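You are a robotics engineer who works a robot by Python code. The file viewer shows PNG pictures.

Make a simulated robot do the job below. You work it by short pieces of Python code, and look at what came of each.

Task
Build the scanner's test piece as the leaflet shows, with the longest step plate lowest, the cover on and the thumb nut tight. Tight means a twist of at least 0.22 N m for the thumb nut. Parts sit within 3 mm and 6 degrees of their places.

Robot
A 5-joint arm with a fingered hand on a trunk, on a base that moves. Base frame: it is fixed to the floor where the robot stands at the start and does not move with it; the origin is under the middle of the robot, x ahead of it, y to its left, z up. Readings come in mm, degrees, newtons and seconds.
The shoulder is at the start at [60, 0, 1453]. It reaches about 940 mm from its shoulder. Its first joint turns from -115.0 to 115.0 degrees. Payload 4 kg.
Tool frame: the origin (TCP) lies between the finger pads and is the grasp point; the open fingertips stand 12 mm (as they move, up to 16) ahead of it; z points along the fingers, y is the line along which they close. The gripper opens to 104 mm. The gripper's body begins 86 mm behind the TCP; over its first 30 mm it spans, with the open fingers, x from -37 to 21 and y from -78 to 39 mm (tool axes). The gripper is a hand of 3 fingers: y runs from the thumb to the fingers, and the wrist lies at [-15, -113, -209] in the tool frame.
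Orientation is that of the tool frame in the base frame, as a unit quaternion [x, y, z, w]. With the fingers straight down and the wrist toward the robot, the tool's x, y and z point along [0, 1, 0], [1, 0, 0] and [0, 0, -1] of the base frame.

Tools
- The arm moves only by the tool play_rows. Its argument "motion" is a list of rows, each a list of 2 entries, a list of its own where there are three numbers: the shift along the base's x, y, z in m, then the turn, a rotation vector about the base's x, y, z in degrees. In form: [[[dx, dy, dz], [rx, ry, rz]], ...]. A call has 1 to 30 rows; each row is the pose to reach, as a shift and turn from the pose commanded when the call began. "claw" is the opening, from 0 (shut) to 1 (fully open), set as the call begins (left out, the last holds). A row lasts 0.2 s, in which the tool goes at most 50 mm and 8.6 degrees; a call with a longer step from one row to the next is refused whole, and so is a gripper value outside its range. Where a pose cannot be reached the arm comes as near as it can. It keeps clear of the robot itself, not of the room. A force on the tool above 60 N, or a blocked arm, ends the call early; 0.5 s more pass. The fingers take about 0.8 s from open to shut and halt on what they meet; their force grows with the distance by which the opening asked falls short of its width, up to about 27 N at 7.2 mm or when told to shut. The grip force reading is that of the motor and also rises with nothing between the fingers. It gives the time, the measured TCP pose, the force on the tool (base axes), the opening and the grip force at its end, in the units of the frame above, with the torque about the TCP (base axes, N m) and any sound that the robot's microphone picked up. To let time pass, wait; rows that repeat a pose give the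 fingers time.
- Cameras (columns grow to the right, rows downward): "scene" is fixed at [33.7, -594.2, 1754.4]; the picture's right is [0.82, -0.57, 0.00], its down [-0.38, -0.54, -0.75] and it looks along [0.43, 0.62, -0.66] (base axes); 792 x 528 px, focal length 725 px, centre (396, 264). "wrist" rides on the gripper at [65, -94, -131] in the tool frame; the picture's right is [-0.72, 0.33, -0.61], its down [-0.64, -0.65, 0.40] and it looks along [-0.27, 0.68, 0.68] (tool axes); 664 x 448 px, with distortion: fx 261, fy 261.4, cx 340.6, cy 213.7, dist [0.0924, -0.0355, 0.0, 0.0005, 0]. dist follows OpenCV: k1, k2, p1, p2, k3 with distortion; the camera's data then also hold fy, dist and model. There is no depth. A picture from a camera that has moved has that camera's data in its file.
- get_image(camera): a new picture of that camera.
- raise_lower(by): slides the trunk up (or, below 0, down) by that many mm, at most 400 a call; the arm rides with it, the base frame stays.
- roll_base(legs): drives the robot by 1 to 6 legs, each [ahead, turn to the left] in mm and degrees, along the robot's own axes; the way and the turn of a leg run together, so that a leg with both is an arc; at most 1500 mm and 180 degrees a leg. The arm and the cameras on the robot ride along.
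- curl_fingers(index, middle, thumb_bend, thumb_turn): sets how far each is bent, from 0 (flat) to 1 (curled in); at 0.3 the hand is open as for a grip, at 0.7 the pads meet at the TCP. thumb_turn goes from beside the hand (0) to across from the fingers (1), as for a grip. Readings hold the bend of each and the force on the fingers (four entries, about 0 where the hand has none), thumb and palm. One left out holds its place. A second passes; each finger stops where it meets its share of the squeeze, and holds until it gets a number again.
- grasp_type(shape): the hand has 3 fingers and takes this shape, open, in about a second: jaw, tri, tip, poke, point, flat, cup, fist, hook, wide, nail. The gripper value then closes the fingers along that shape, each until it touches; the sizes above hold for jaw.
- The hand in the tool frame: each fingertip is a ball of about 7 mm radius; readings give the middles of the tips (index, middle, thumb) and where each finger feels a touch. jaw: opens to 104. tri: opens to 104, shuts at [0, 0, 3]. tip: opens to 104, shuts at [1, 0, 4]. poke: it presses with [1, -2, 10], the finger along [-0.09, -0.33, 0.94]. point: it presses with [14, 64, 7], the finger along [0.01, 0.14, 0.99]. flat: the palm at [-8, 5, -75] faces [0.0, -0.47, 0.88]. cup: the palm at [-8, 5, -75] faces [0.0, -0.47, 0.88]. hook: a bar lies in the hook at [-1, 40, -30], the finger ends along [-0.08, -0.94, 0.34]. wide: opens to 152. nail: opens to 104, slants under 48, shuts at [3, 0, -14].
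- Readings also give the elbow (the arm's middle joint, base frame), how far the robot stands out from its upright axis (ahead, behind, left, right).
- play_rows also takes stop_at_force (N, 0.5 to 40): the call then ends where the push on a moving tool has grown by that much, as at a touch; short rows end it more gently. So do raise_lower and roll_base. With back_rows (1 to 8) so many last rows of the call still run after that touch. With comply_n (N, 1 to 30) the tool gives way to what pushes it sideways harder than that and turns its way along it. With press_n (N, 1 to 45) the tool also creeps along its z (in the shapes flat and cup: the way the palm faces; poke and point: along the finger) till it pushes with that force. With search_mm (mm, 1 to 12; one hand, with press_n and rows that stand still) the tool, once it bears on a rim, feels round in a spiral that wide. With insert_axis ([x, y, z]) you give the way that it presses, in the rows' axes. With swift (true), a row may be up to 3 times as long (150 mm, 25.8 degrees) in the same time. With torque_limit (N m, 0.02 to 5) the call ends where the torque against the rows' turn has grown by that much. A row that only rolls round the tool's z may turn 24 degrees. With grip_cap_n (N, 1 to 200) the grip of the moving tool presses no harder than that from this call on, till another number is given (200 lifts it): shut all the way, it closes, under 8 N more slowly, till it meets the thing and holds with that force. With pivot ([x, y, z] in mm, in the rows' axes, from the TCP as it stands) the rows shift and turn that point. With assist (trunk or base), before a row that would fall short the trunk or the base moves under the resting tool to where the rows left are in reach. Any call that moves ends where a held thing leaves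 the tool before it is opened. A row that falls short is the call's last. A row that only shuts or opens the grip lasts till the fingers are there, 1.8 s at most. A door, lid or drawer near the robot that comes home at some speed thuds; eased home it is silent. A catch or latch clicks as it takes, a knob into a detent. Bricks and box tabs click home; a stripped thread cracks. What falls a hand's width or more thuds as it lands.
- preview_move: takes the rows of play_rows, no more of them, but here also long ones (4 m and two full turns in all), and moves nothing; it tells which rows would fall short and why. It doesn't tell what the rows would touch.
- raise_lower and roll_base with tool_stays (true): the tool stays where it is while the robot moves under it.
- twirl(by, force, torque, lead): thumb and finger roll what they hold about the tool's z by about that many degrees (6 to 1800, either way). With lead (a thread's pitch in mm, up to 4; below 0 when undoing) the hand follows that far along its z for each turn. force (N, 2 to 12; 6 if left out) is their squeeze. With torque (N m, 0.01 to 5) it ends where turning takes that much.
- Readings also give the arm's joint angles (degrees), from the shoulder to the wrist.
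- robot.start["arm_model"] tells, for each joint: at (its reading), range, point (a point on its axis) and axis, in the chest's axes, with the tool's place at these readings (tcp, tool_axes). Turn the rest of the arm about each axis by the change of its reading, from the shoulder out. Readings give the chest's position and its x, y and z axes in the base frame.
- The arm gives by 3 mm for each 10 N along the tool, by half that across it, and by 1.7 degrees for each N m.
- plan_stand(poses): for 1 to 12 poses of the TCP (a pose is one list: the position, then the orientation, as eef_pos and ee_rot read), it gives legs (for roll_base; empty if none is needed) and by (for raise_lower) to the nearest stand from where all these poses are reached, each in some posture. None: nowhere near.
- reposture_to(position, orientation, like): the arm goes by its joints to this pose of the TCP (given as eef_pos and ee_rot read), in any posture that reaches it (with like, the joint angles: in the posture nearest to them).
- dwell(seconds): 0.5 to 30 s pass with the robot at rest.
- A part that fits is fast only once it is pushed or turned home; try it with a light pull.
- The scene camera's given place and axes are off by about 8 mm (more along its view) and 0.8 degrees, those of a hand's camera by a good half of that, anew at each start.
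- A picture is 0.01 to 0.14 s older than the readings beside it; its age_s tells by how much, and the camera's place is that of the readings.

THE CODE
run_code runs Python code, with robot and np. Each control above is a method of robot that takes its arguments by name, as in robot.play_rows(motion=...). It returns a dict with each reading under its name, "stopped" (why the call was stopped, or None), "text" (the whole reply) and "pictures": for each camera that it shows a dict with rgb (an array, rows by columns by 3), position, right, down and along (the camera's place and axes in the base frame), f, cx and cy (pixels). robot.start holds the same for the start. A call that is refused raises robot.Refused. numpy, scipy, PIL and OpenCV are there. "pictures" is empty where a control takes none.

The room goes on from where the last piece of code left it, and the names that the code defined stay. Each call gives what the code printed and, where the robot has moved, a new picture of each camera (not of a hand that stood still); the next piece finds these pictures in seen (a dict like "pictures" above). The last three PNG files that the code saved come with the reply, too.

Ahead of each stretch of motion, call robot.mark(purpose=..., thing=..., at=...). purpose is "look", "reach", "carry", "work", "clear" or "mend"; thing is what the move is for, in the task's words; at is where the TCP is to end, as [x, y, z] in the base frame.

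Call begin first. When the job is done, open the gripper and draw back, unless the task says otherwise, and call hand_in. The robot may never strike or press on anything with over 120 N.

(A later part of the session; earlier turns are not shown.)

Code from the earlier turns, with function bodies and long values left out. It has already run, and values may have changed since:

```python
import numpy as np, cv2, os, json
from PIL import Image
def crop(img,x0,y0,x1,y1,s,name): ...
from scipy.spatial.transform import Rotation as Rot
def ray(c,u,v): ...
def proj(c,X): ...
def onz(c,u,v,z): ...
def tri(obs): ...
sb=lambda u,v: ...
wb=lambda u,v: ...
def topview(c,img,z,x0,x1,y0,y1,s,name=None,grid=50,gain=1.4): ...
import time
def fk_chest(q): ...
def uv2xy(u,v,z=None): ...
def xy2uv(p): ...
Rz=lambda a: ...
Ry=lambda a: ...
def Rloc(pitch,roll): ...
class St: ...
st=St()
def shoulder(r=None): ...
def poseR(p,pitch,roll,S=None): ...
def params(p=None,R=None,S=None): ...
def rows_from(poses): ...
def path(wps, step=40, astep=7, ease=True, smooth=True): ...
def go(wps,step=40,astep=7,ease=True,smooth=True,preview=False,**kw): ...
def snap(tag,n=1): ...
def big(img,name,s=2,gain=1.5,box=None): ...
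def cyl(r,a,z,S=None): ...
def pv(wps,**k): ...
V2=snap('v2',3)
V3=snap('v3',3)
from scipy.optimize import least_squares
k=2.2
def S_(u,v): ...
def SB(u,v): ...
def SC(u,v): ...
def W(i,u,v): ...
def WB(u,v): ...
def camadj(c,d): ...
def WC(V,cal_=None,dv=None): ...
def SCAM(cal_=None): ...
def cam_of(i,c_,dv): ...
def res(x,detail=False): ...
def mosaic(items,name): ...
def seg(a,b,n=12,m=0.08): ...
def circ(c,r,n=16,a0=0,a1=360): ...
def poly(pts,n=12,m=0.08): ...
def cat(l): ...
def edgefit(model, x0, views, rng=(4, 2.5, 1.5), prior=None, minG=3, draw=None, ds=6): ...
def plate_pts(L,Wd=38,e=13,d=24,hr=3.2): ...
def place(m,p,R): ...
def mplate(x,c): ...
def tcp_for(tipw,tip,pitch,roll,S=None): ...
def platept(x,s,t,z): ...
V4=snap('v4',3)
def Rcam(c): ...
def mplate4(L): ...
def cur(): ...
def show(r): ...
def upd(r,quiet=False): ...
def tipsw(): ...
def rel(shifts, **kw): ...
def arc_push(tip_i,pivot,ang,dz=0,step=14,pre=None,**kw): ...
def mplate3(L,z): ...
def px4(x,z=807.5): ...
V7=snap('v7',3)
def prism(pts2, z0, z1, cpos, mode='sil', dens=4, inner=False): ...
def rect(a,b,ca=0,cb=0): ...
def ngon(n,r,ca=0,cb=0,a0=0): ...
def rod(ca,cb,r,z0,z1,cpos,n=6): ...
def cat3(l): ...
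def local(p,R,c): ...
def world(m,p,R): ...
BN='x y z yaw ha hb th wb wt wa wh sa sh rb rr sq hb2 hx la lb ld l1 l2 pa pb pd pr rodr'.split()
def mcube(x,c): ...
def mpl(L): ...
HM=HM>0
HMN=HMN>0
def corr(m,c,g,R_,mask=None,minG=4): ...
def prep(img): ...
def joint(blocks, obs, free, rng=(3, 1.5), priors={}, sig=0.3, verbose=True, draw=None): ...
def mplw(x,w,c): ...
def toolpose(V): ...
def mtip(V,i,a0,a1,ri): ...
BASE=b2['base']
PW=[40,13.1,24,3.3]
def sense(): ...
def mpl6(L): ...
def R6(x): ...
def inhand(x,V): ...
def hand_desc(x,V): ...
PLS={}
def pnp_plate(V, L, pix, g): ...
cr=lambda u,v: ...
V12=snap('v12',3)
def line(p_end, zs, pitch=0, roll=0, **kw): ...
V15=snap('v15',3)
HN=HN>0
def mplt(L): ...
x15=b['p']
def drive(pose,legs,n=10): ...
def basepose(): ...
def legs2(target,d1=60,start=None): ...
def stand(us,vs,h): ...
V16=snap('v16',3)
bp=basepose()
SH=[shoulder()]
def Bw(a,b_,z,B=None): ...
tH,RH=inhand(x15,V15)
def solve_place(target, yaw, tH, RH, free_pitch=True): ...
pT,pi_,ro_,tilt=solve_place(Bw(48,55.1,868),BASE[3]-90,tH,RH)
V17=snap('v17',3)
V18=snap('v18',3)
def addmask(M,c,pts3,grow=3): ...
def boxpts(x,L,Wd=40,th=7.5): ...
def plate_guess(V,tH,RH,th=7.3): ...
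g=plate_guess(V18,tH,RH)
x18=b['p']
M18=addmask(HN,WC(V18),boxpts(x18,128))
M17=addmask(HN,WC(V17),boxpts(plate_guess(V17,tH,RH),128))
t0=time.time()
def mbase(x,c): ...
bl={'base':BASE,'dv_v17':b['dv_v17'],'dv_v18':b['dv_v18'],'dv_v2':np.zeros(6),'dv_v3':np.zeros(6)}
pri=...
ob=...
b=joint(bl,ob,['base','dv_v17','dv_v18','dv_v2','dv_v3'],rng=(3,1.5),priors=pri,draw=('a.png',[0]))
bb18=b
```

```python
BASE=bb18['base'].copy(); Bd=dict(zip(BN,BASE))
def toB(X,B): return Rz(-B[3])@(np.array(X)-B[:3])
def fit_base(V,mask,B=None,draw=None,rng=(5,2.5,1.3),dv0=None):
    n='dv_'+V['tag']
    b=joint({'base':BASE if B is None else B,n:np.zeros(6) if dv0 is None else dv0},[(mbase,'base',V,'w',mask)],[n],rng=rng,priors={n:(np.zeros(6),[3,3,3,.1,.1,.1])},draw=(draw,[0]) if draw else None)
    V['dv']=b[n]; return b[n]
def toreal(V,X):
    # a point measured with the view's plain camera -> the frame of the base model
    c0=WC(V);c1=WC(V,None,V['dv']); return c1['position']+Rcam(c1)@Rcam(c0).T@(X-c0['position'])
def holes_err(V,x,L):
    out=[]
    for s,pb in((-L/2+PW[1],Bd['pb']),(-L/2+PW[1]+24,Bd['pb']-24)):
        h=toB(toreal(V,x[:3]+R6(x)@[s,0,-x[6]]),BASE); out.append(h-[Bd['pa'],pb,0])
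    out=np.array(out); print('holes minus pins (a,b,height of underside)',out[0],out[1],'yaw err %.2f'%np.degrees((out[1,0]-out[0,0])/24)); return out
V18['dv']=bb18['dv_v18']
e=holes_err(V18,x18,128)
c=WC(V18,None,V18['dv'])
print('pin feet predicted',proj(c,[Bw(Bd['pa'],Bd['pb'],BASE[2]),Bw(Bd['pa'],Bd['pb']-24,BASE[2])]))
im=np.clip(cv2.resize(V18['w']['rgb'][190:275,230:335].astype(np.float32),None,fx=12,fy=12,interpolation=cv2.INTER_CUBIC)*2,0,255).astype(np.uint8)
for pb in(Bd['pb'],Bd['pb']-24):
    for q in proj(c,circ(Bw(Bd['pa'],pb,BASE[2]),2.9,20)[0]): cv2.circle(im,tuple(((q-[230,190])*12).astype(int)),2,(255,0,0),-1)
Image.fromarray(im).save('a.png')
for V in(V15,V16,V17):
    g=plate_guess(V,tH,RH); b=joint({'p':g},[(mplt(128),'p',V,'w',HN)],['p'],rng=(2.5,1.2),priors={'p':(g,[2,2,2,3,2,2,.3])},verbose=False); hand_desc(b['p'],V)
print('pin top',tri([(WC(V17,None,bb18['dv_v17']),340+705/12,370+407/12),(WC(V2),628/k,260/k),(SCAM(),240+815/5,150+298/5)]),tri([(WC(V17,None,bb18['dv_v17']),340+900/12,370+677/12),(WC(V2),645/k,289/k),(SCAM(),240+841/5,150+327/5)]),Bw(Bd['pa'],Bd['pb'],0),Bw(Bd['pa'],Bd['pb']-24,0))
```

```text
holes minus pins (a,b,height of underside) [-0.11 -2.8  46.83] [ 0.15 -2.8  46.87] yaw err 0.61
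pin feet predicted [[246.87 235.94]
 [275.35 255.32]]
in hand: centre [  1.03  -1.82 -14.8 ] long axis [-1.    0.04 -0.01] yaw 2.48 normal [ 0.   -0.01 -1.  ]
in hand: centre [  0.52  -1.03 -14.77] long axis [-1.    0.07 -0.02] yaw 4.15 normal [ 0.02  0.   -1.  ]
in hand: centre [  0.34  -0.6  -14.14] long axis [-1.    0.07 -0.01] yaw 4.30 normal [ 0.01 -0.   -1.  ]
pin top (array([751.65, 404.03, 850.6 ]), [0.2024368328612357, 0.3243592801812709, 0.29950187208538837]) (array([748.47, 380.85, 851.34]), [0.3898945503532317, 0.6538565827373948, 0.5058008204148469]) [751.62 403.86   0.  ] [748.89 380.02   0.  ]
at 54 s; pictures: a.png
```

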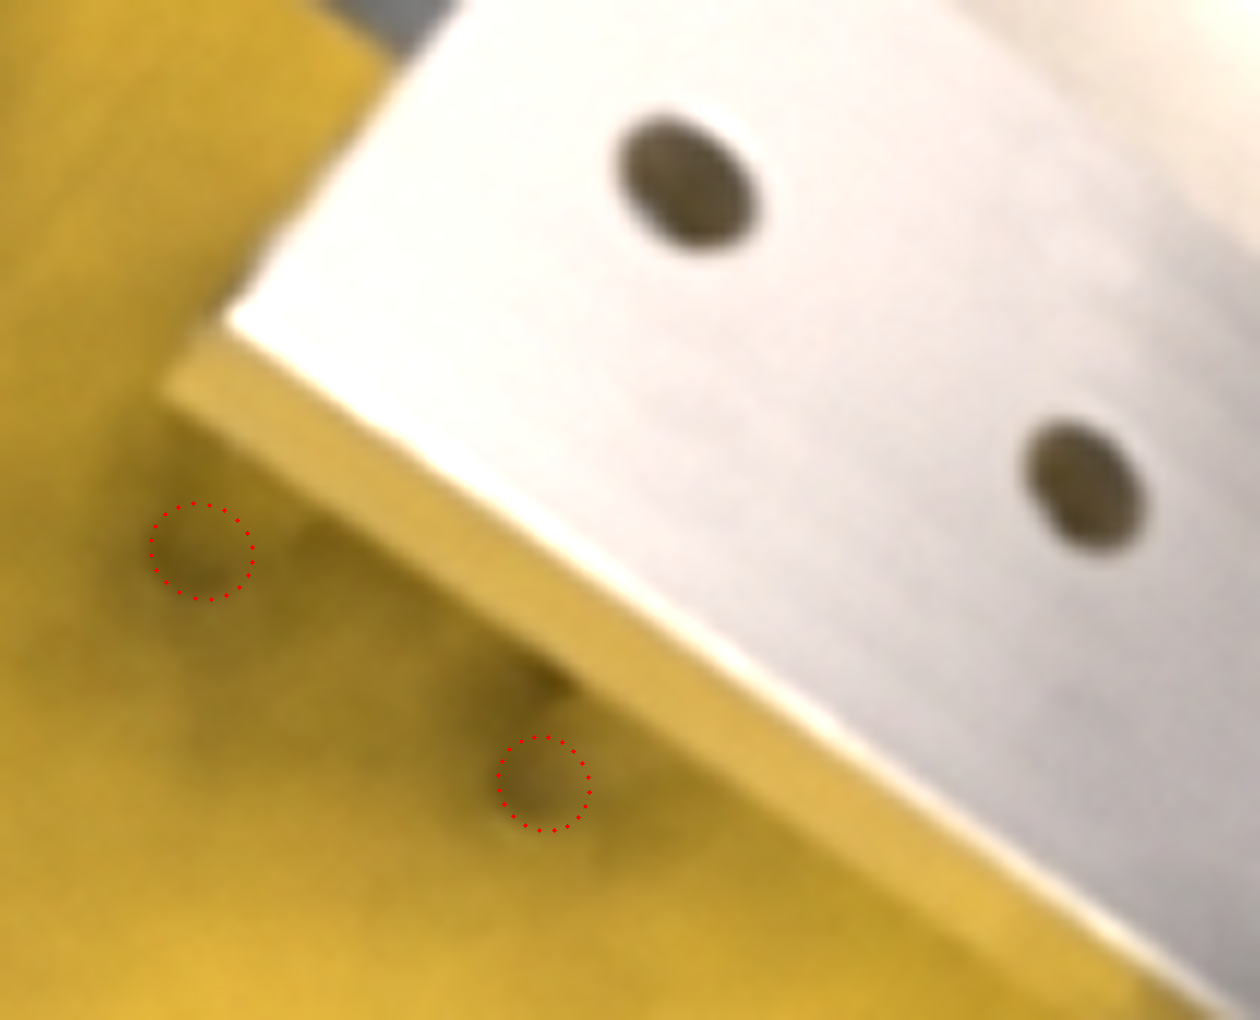

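```python
def Bv(a,b_,z=0): return Rz(BASE[3])@np.array([a,b_,z],float)
def check_plate(tag,L,mask=None,draw='a.png',extra=None):
    global tH,RH
    V=snap(tag,3); g=plate_guess(V,tH,RH); mask=HN if mask is None else mask
    b=joint({'p':g},[(mplt(L),'p',V,'w',mask)],['p'],rng=(3.5,2,1.2),priors={'p':(g,[1.5,1.5,1.5,3,2,2,.3])},draw=(draw,[0]) if draw else None); x=b['p']; hand_desc(x,V)
    tH,RH=inhand(x,V); M=addmask(mask,WC(V),boxpts(x,L))
    if extra is not None:
        for e_ in extra: M=addmask(M,WC(V),e_)
    fit_base(V,M,dv0=st.dv); st.dv=V['dv']
    return V,x,holes_err(V,x,L)
st.dv=V18['dv']; tH,RH=inhand(x18,V18)
r=rel([Bv(0,2,-4),Bv(0,2.8,-8)])
V19,x19,e=check_plate('v19',128)
```

```text
t 54.9 pos [747.46 353.78 847.59] uv [702.61 436.12] pitch/roll/az [-0.45 -0.07 -9.13] yawY -9.0 F [-0.6, 0.5, -1.6] T [0.01, 0.03, -0.02] w 33.7 g 10.4 stop None
   ['touch: [[0.5, 20.2, -10.8], -, [-0.2, -20.4, -12.2]]']
p [746.07 355.61 862.01 -95.64   0.56   1.59   7.13] sd [0.26 0.08 0.36 0.24 0.4  0.35 0.15]
[('v19w', 50, 0.12)]
in hand: centre [  0.96  -1.46 -14.74] long axis [-1.    0.06  0.01] yaw 3.39 normal [-0.01  0.02 -1.  ]
dv_v19 [ 2.05  2.29  0.19  0.19 -0.03  0.1 ] sd [0.14 0.12 0.08 0.04 0.04 0.03]
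[('v19w', 142, 0.13)]
holes minus pins (a,b,height of underside) [-1.5  -0.19 40.02] [-1.11 -0.18 39.79] yaw err 0.94
at 55 s; pictures: scene, wrist, a.png
```

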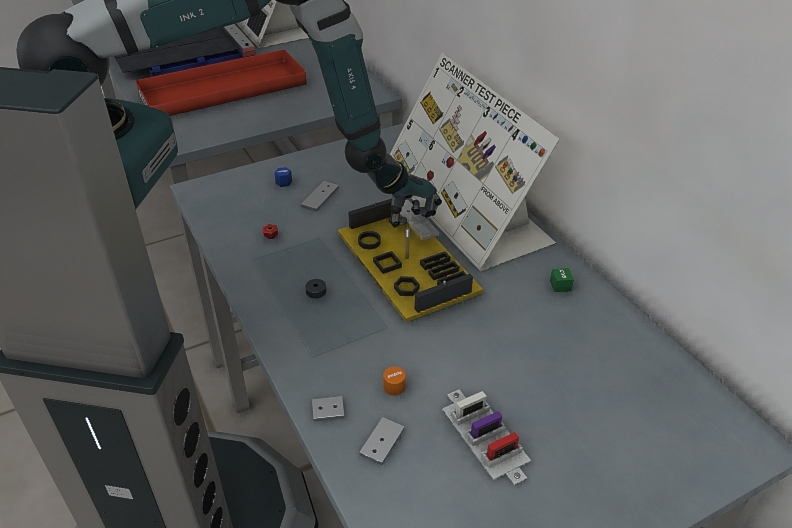

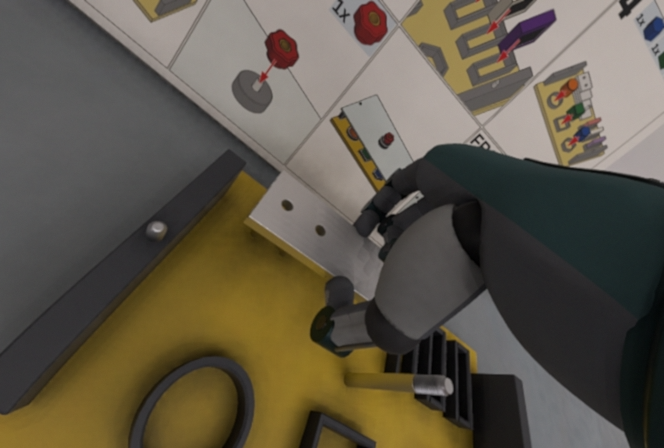

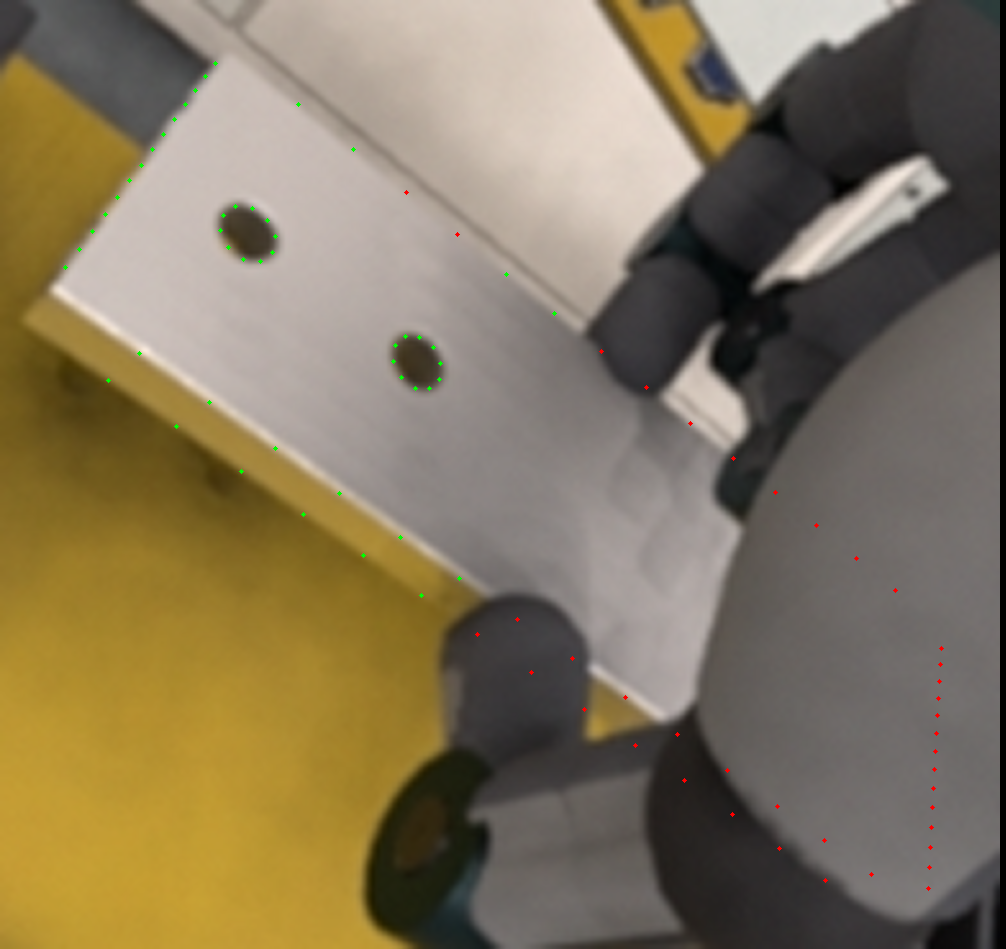

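```python
r=rel([Bv(1.2,0.2,-z) for z in (2,4,6,8,10,12.5,15)],stop_at_force=4)
V20,x20,e=check_plate('v20',128)
```

```text
t 56.7 pos [748.56 352.76 832.84] uv [703.81 435.23] pitch/roll/az [-0.35 -0.12 -9.26] yawY -9.1 F [0.1, -0.3, -1.5] T [-0.02, -0.02, -0.01] w 33.7 g 9.7 stop None
   ['touch: [[0.3, 19.9, -12.3], -, [0.7, -20.4, -12.6]]']
p [747.63 354.05 846.89 -95.89   0.54   0.69   7.26] sd [0.36 0.1  0.5  0.26 0.44 0.37 0.16]
[('v20w', 47, 0.11)]
in hand: centre [  1.    -1.02 -14.22] long axis [-1.    0.05  0.01] yaw 3.15 normal [-0.01  0.01 -1.  ]
dv_v20 [ 0.53  1.72 -0.33  0.09 -0.05  0.01] sd [0.13 0.11 0.08 0.04 0.04 0.03]
[('v20w', 131, 0.11)]
holes minus pins (a,b,height of underside) [-0.08 -0.08 24.32] [ 0.21 -0.08 24.09] yaw err 0.70
at 57 s; pictures: scene, wrist, a.png
```

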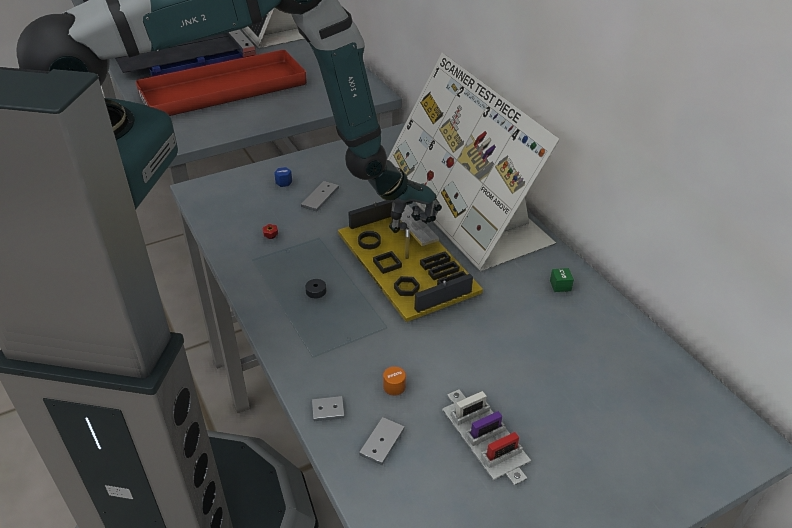

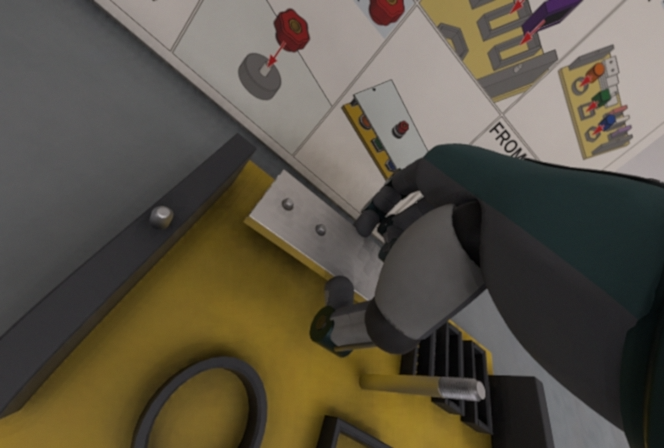

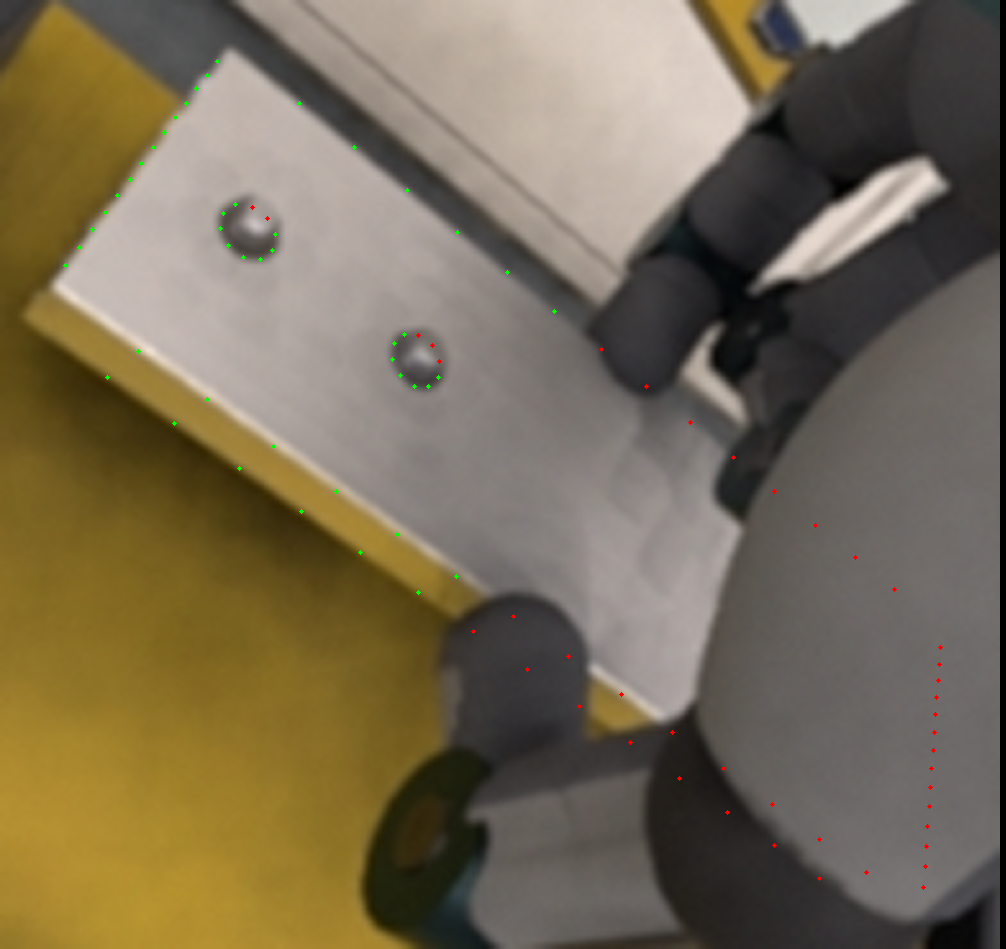

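```python
r=rel([Bv(0,0,-z) for z in (4,8,12,16,19.5,21.5,23,24.5,26,27.5)],stop_at_force=3.5)
V21,x21,e=check_plate('v21',128,draw=None)
```

```text
t 59.4 pos [747.9  353.33 807.55] uv [703.1  435.73] pitch/roll/az [-0.28 -0.09 -9.19] yawY -9.1 F [-0.5, 3.5, 1.2] T [-0.05, -0.03, -0.03] w 33.9 g 9.6 stop stopped in row 10: the force on the tool changed by as much as was asked; the commanded pose now lies on the row's line, as far along as the tool got
   ['touch: [[-0.9, 20.2, -11.0], -, [-0.2, -19.9, -11.4]]', "stopped in row 10: the force on the tool changed by as much as was asked; the commanded pose now lies on the row's line, as far along as the tool got"]
p [746.71 354.67 821.69 -96.6   -0.04  -0.36   6.99] sd [0.34 0.09 0.48 0.23 0.42 0.39 0.17]
[('v21w', 45, 0.11)]
in hand: centre [  1.    -0.9  -14.03] long axis [-1.    0.04 -0.  ] yaw 2.49 normal [ 0.   -0.01 -1.  ]
dv_v21 [ 1.56  1.57  0.15  0.11 -0.05 -0.  ] sd [0.1  0.08 0.06 0.04 0.03 0.02]
[('v21w', 136, 0.17)]
holes minus pins (a,b,height of underside) [ 0.46 -0.4  -0.65] [ 0.47 -0.4  -0.68] yaw err 0.02
at 59 s; pictures: scene, wrist
```

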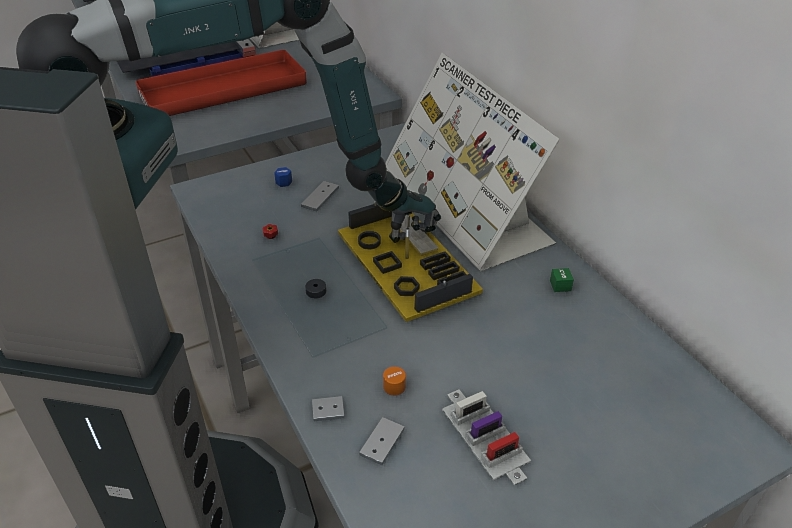

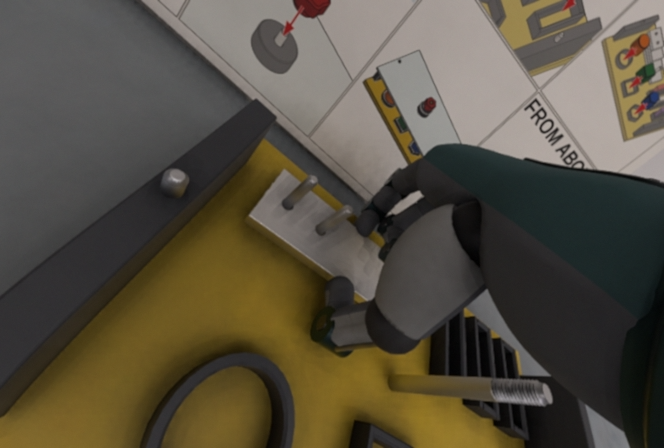

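```python
b=joint({'p':PLS[2],'dv_v17':bb18['dv_v17']},[(mpl6(102),'p',V17,'w',None),(mpl6(102),'p',V16,'s',None)],[('p',[0,1,2,3])],rng=(4,2,1.2)); PLS[2]=b['p']
robot.mark(purpose='clear',thing='longest step plate',at=[748,353,868])
r=rel([[0,0,0],[0,0,0.5],[0,0,6],[0,0,22],[0,0,44],[-2,4,62]],claw=0.46)
V22=snap('v22',1)
tipT=np.array([0,-37.9,2.9])
pS=tcp_for(platept(PLS[2],41,-33,824),tipT,12,0); print(pS)
robot.mark(purpose='reach',thing='second step plate',at=[float(pS[0]),float(pS[1]),821])
r=go([([735,420,893],3,0),([690,540,885],9,0),(pS+[3,-4,22],12,0),(pS,12,0)],claw=0.58,step=36); print(r['fingertips'],tipsw())
V23=snap('v23',1); big(V22['w']['rgb'],'a.png',4,box=(180,150,430,370))
```

```text
p [ 662.99  603.61  808.2  -150.22    0.      0.  ] sd [0.06 0.05 0.15 0.09]
[('v17w', 62, 0.22), ('v16s', 76, 0.14)]
t 61.7 pos [746.08 356.99 868.77] uv [700.87 439.15] pitch/roll/az [-0.22 -0.24 -8.84] yawY -8.6 F [0.1, -0.9, 0.2] T [0.0, 0.01, -0.01] w 48.3 g 0.0 stop None
[644.78 625.66 834.72]
t 64.3 pos [644.99 626.56 835.08] uv [569.92 695.54] pitch/roll/az [11.62  0.09 22.33] yawY 22.2 F [-0.5, -0.1, -0.3] T [0.04, -0.02, 0.01] w 60.2 g 0.0 stop None
[[0.1, 37.0, -4.5], [-9.1, -3.8, -48.4], [-0.3, -38.9, -5.3]] [[677.68 639.98 846.94]
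 [635.93 613.09 881.73]
 [608.83 611.51 832.44]]
at 64 s; pictures: scene, wrist, a.png
```

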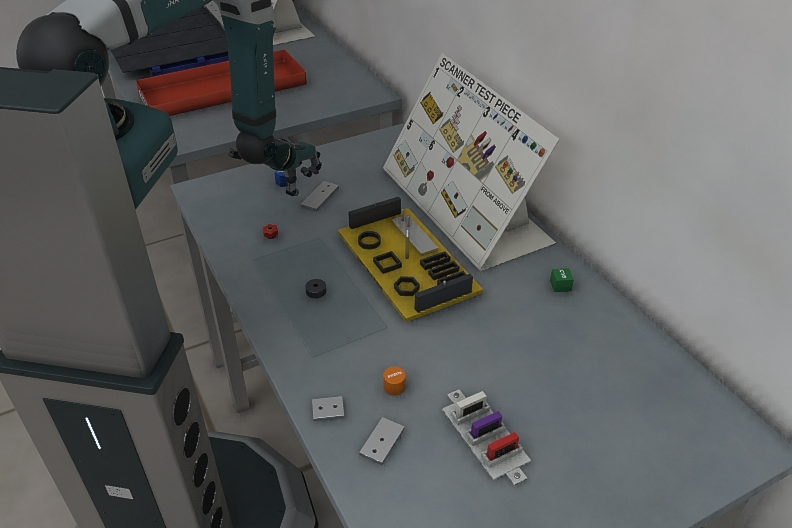

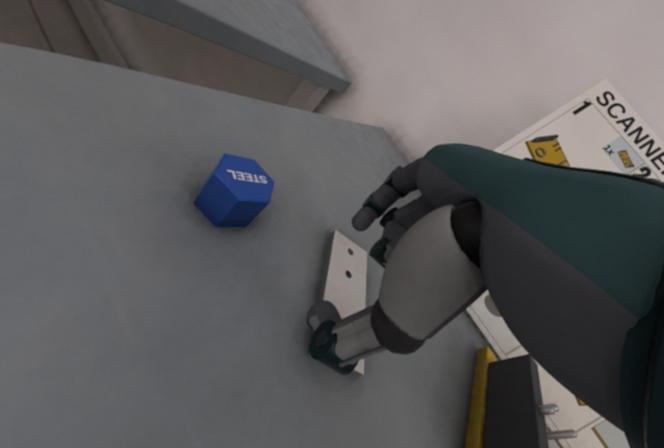

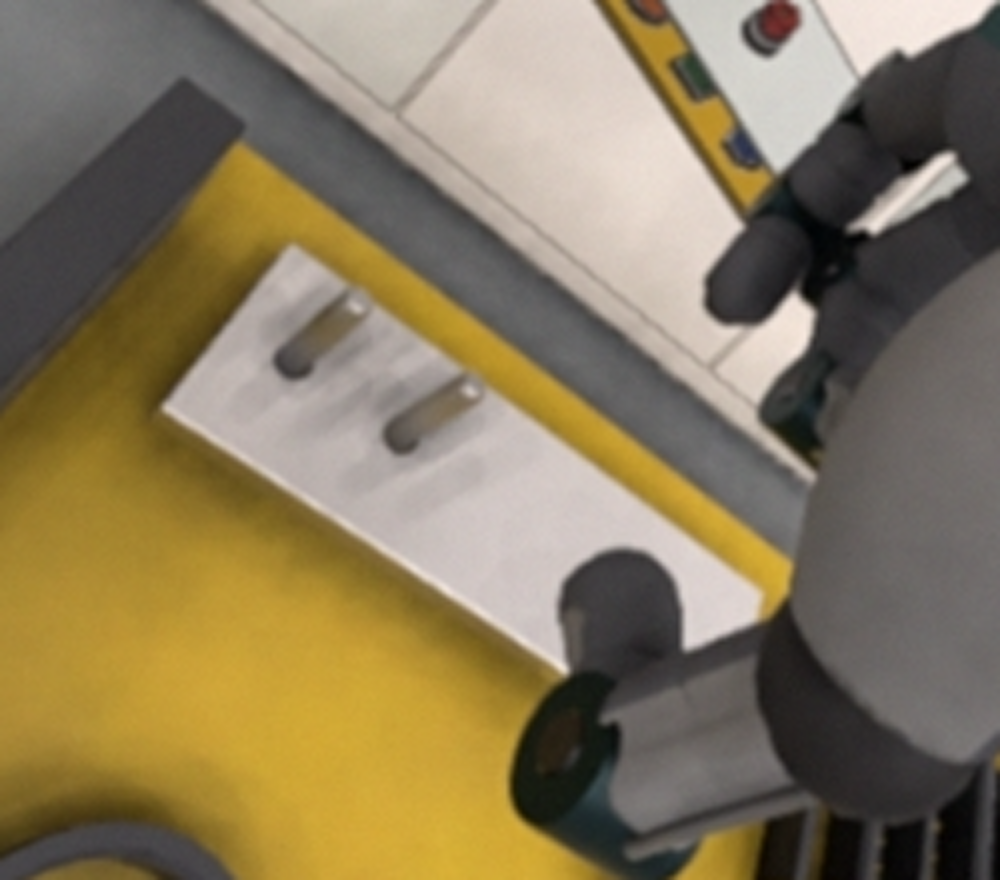

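```python
def on_toolx(V,u,v,xt):
    o,d=ray(WC(V),u,v); p,R=toolpose(V); o=R.T@(o-p); d=R.T@d; return o+d*(xt-o[0])/d[0]
print('knuckle nail',on_toolx(V12,319.8,335,10.5),'now',on_toolx(V23,320,340,10),'jaw',on_toolx(V7,707/2.2,700/2.2,10))
tipT=np.array([0,-45,2.5])
pS=tcp_for(platept(PLS[2],41,-33,818),tipT,12,0)
r=go([(pS,12,0)],claw=0.72,step=8); print(r['fingertips'],tipsw())
dz=tipsw()[2][2]-809
r=rel([[0,0,-z] for z in np.r_[max(dz-5,1),np.arange(max(dz-3,2),dz+4,1.3)]],stop_at_force=2.5); print(tipsw(),r['finger forces'])
print('thumb in plate',Rz(-PLS[2][3])[:2,:2]@(tipsw()[2][:2]-PLS[2][:2]))
```

```text
knuckle nail [ 10.5  -56.6  -28.01] now [ 10.   -58.48 -28.79] jaw [ 10.   -48.14 -22.8 ]
t 65.2 pos [651.18 627.86 830.73] uv [575.92 697.54] pitch/roll/az [12.29 -0.14 22.07] yawY 22.3 F [0.2, 0.8, -0.2] T [0.03, 0.04, 0.03] w 74.0 g 0.0 stop None
[[-0.4, 45.4, 3.0], [-9.1, -3.8, -48.4], [0.4, -45.1, 2.4]] [[692.97 644.56 837.47]
 [641.67 614.11 877.21]
 [610.73 611.71 818.79]]
t 66.9 pos [651.85 627.13 821.57] uv [576.67 696.89] pitch/roll/az [12.28 -0.18 22.02] yawY 22.2 F [-0.2, -0.2, 0.1] T [0.0, -0.02, -0.02] w 74.1 g 0.1 stop stopped in row 6: the force on the tool changed by as much as was asked; the commanded pose now lies on the row's line, as far along as the tool got
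   ['touch: [-, -, [5.1, -50.0, 10.5]]', "stopped in row 6: the force on the tool changed by as much as was asked; the commanded pose now lies on the row's line, as far along as the tool got"]
[[693.67 643.76 828.3 ]
 [642.28 613.5  868.08]
 [611.37 611.04 809.64]] [0.0, 0.0, 0.0, 0.0, 0.4, 0.0]
thumb in plate [ 41.11 -32.09]
at 67 s; pictures: scene, wrist
```

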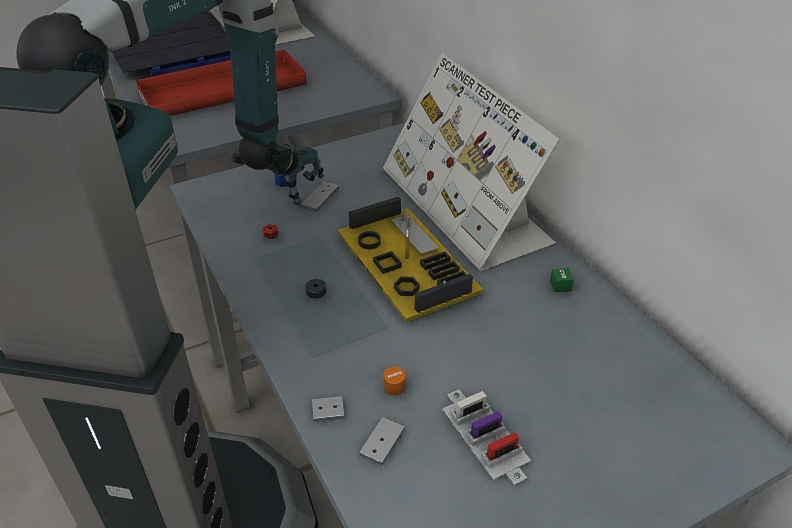

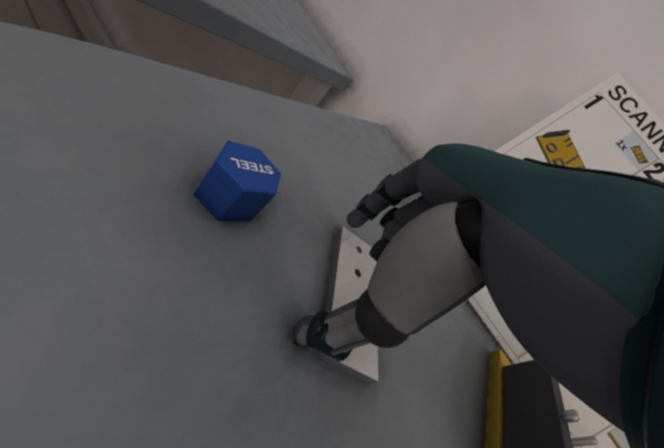

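```python
V24=snap('v24',2)
robot.mark(purpose='work',thing='second step plate',at=[720,555,823])
pv2=platept(PLS[2],-36,1,0)
r=arc_push(2,pv2,58,dz=2.2,pre=Rz(PLS[2][3])@[0,3.5,0],step=13)
V25=snap('v25',2)
def predict(x,pv,ang): g=x.copy(); g[:2]=pv[:2]+Rz(ang)[:2,:2]@(x[:2]-pv[:2]); g[3]+=ang; return g
def fit_table_plate(V,L,g,mask,use_s=True,draw='a.png',rng=(8,4,2,1.2)):
    ob=[(mpl6(L),'p',V,'w',mask)]+([(mpl6(L),'p',V,'s',None)] if use_s else [])
    return joint({'p':g},ob,[('p',[0,1,2,3])],rng=rng,priors={'p':(g,[6,6,1,8,5,5])},draw=(draw,list(range(len(ob)))) if draw else None)['p']
def pivot_of(x0,x1):
    dR=Rz(x1[3]-x0[3])[:2,:2]; piv=np.linalg.solve(np.eye(2)-dR,x1[:2]-dR@x0[:2]); return Rz(-x0[3])[:2,:2]@(piv-x0[:2])
x25=fit_table_plate(V25,102,predict(PLS[2],pv2,57),HM); print(pivot_of(PLS[2],x25),'thumb in plate',Rz(-x25[3])[:2,:2]@(tipsw()[2][:2]-x25[:2]))
```

```text
t 69.2 pos [704.73 553.23 822.85] uv [637.58 629.45] pitch/roll/az [12.02 -0.25 12.26] yawY 12.6 F [0.1, -0.7, 0.1] T [0.05, -0.02, -0.01] w 74.2 g 0.1 stop None
p [688.29 584.1  808.46 -91.74   0.     0.  ] sd [0.17 0.07 0.18 0.1 ]
[('v25w', 59, 0.1), ('v25s', 55, 0.4)]
[-32.48   3.79] thumb in plate [ 41.53 -25.58]
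at 69 s; pictures: scene, wrist, a.png
```

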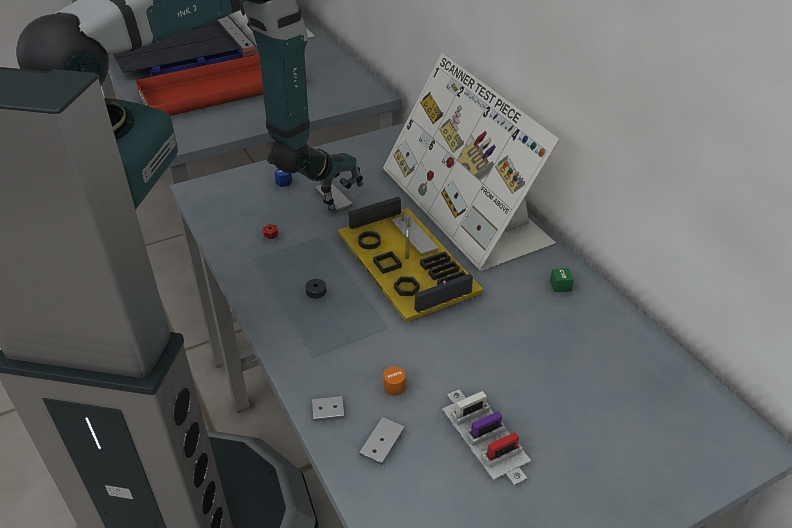

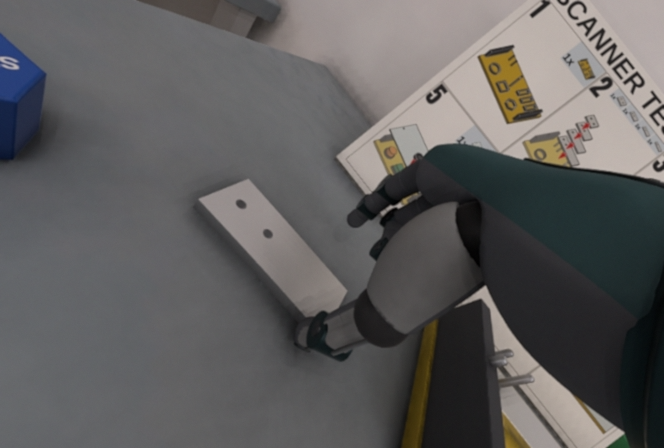

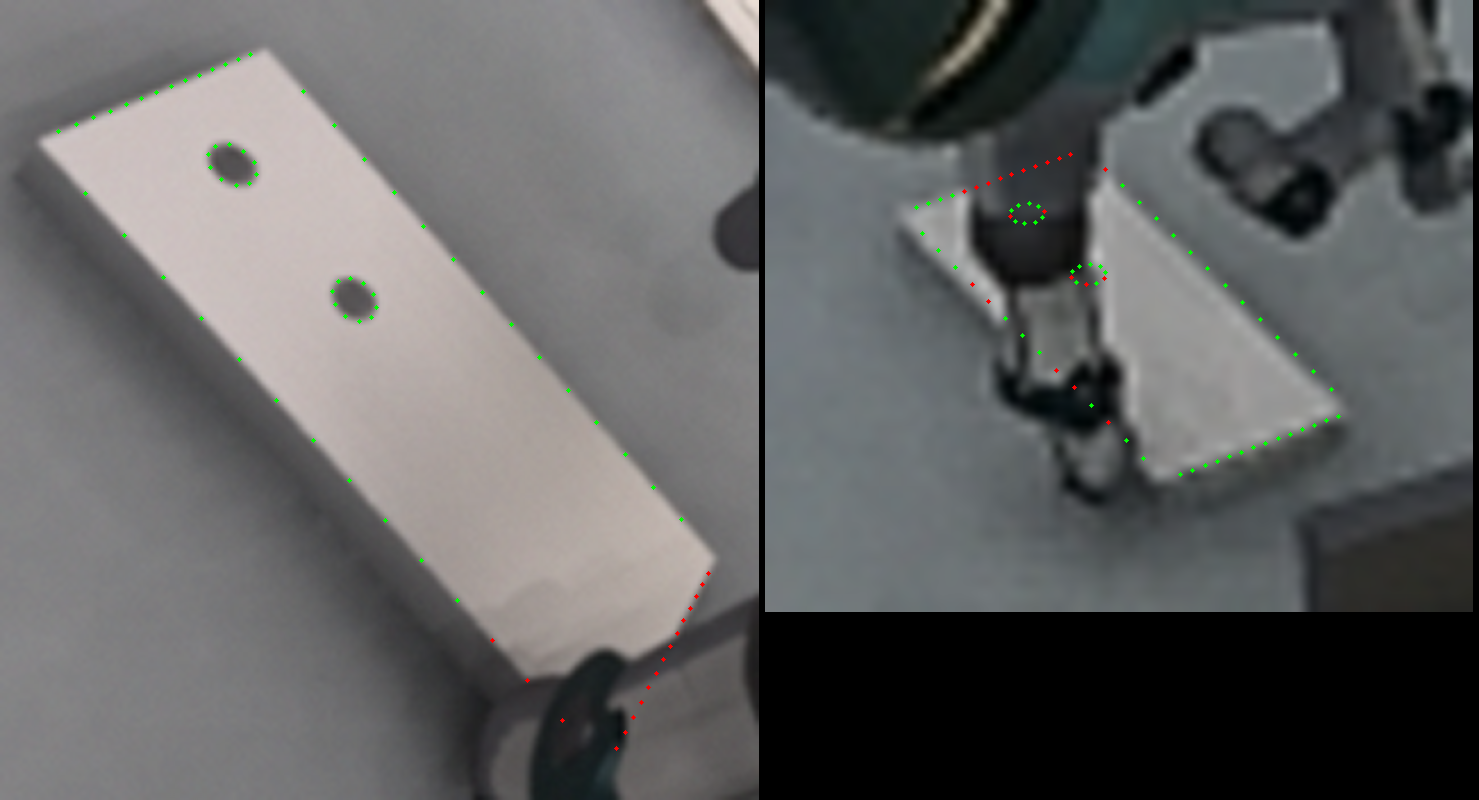

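```python
SH.append(shoulder())
def need_delta(L):
    p=Bw(Bd['pa'],Bd['pb']+PW[1]-L/2,830); return BASE[3]-poseR(p,0,0)[1]
def remaining(x,pv,L,base_dir=0):
    a=0
    for i in range(8):
        g=predict(x,pv,a); a+=(poseR(g[:3],0,0)[1]+need_delta(L)-90-g[3]+90)%180-90
    return a,predict(x,pv,a)
pv2=platept(x25,-33,2.5,0); ang,g=remaining(x25,pv2,102); print(need_delta(102),ang,g)
r=arc_push(2,pv2,ang+0.5,step=10)
V26=snap('v26',2); x26=fit_table_plate(V26,102,g,HM,use_s=False,rng=(5,2,1.2)); print(remaining(x26,platept(x26,-33,2.5,0),102))
```

```text
1.326720604180668 18.879178334847765 [699.13 584.74 808.46 -72.86   0.     0.  ]
t 70.5 pos [729.7  546.73 823.53] uv [663.12 625.82] pitch/roll/az [11.84 -0.14 11.07] yawY 11.2 F [-0.2, -0.2, 1.0] T [0.01, 0.05, -0.01] w 74.2 g 0.1 stop None
p [696.92 584.97 807.74 -72.82   0.     0.  ] sd [0.08 0.04 0.11 0.07]
[('v26w', 66, 0.08)]
(np.float64(0.05078603069918586), array([696.95, 584.97, 807.74, -72.77,   0.  ,   0.  ]))
at 71 s; pictures: scene, wrist, a.png
```

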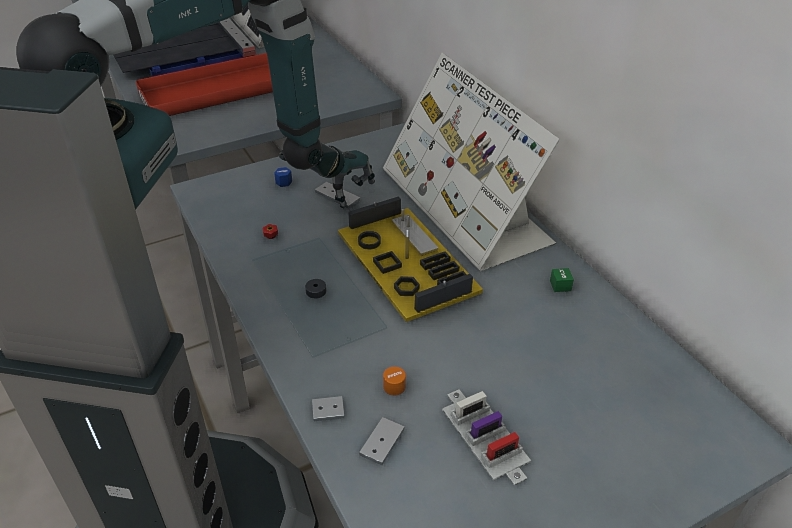

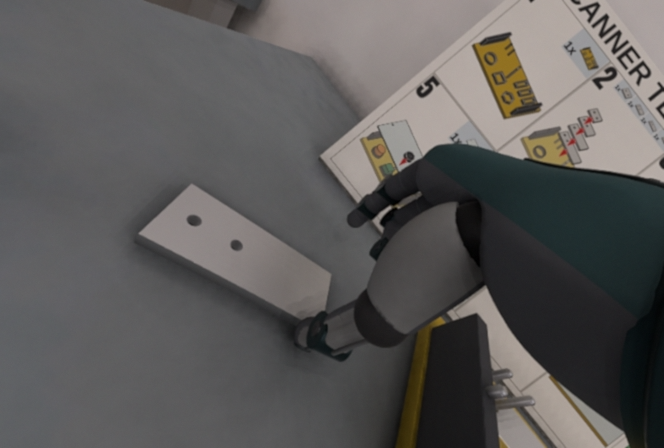

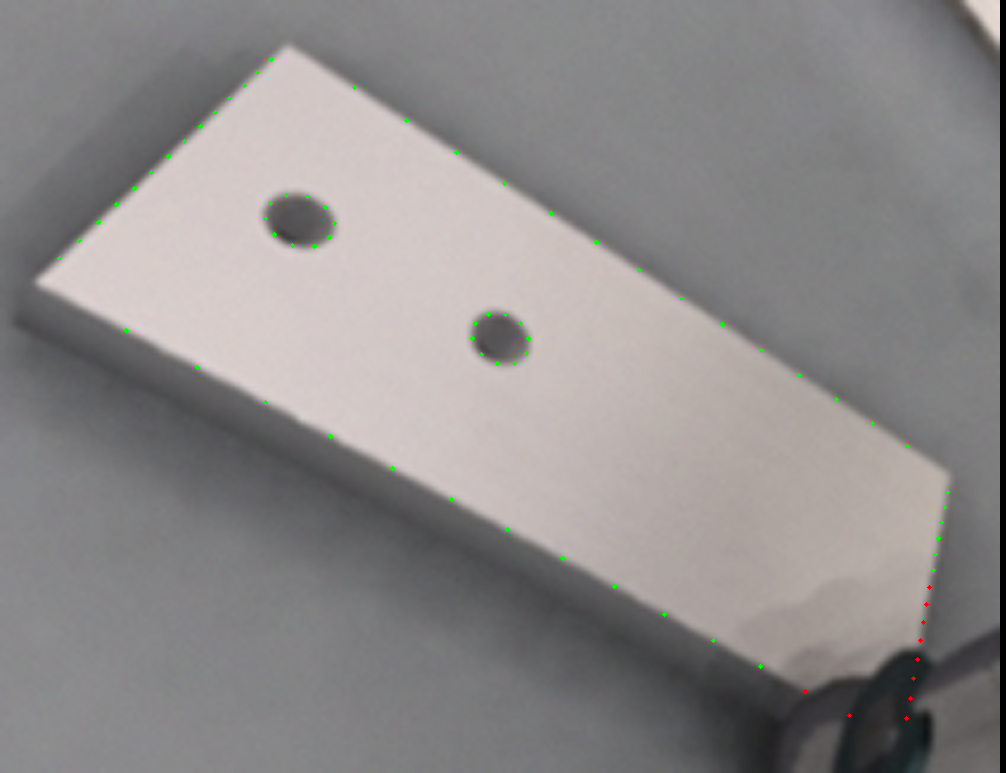

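```python
def grasp_point(x,pitch=0,roll=0,mid=np.array([1.1,-0.6,-14.])):
    return tcp_for(np.r_[x[:2],807.7],mid,pitch,roll)
def nail_down(pg,z0,pitch=0,roll=0,**kw):
    zs=[z for z in (z0-1,z0-5,z0-13,z0-22) if z>pg[2]+9]+[pg[2]+d for d in (7,3.5,1.8,0.4,-1,-2.4,-3.8,-5.2)]
    return line(pg,zs,pitch,roll,stop_at_force=2.5,**kw)
def nail_shut():
    r=upd(robot.play_rows(motion=[[[0,0,0],[0,0,0]]]*2,claw=0,grip_cap_n=10,press_n=3)); print(r['finger forces'],r['fingertips']); return r
pg=grasp_point(x26); robot.mark(purpose='reach',thing='second step plate',at=list(map(float,pg)))
p0,R_=cur(); back=-R_[:,1]*[1,1,0]
r=go([(p0+back*5+[0,0,9],10,0),(np.r_[pg[:2],828],0,0)],step=22,astep=5)
V27=snap('v27',2); x27=fit_table_plate(V27,102,x26,HM,use_s=False,rng=(5,2,1.2),draw=None)
pg=grasp_point(x27); print(pg)
r=nail_down(pg,cur()[0][2],claw=0.46); print(tipsw())
V28=snap('v28',1); x28=fit_table_plate(V28,102,x27,HMN,use_s=False,rng=(5,2,1.2)); hand_desc(x28,V28)
```

```text
t 72.2 pos [698.27 585.14 826.89] uv [627.54 660.43] pitch/roll/az [ 0.3   0.4  15.88] yawY 15.5 F [-0.1, 0.2, 0.5] T [-0.03, 0.02, 0.0] w 74.2 g 0.1 stop None
p [698.75 585.8  808.46 -72.73   0.     0.  ] sd [0.22 0.05 0.31 0.13]
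[('v27w', 54, 0.09)]
[699.63 584.91 793.7 ]
t 75.3 pos [700.38 585.04 794.78] uv [629.65 660.57] pitch/roll/az [-0.13 -0.22 15.81] yawY 16.0 F [-0.3, -1.0, 1.1] T [0.03, 0.01, 0.0] w 48.4 g 0.0 stop stopped in row 11: the force on the tool changed by as much as was asked; the commanded pose now lies on the row's line, as far along as the tool got
   ['touch: [-, -, [-3.4, -26.1, -5.0]]', "stopped in row 11: the force on the tool changed by as much as was asked; the commanded pose now lies on the row's line, as far along as the tool got"]
[[730.07 594.1  809.21]
 [699.32 575.36 843.21]
 [668.85 576.86 809.55]]
p [698.94 585.42 809.73 -72.85   0.     0.  ] sd [0.22 0.04 0.27 0.13]
[('v28w', 51, 0.09)]
in hand: centre [  0.65  -1.12 -14.82] long axis [-1.    0.02  0.  ] yaw 1.15 normal [-0. -0. -1.]
at 75 s; pictures: scene, wrist, a.png
```

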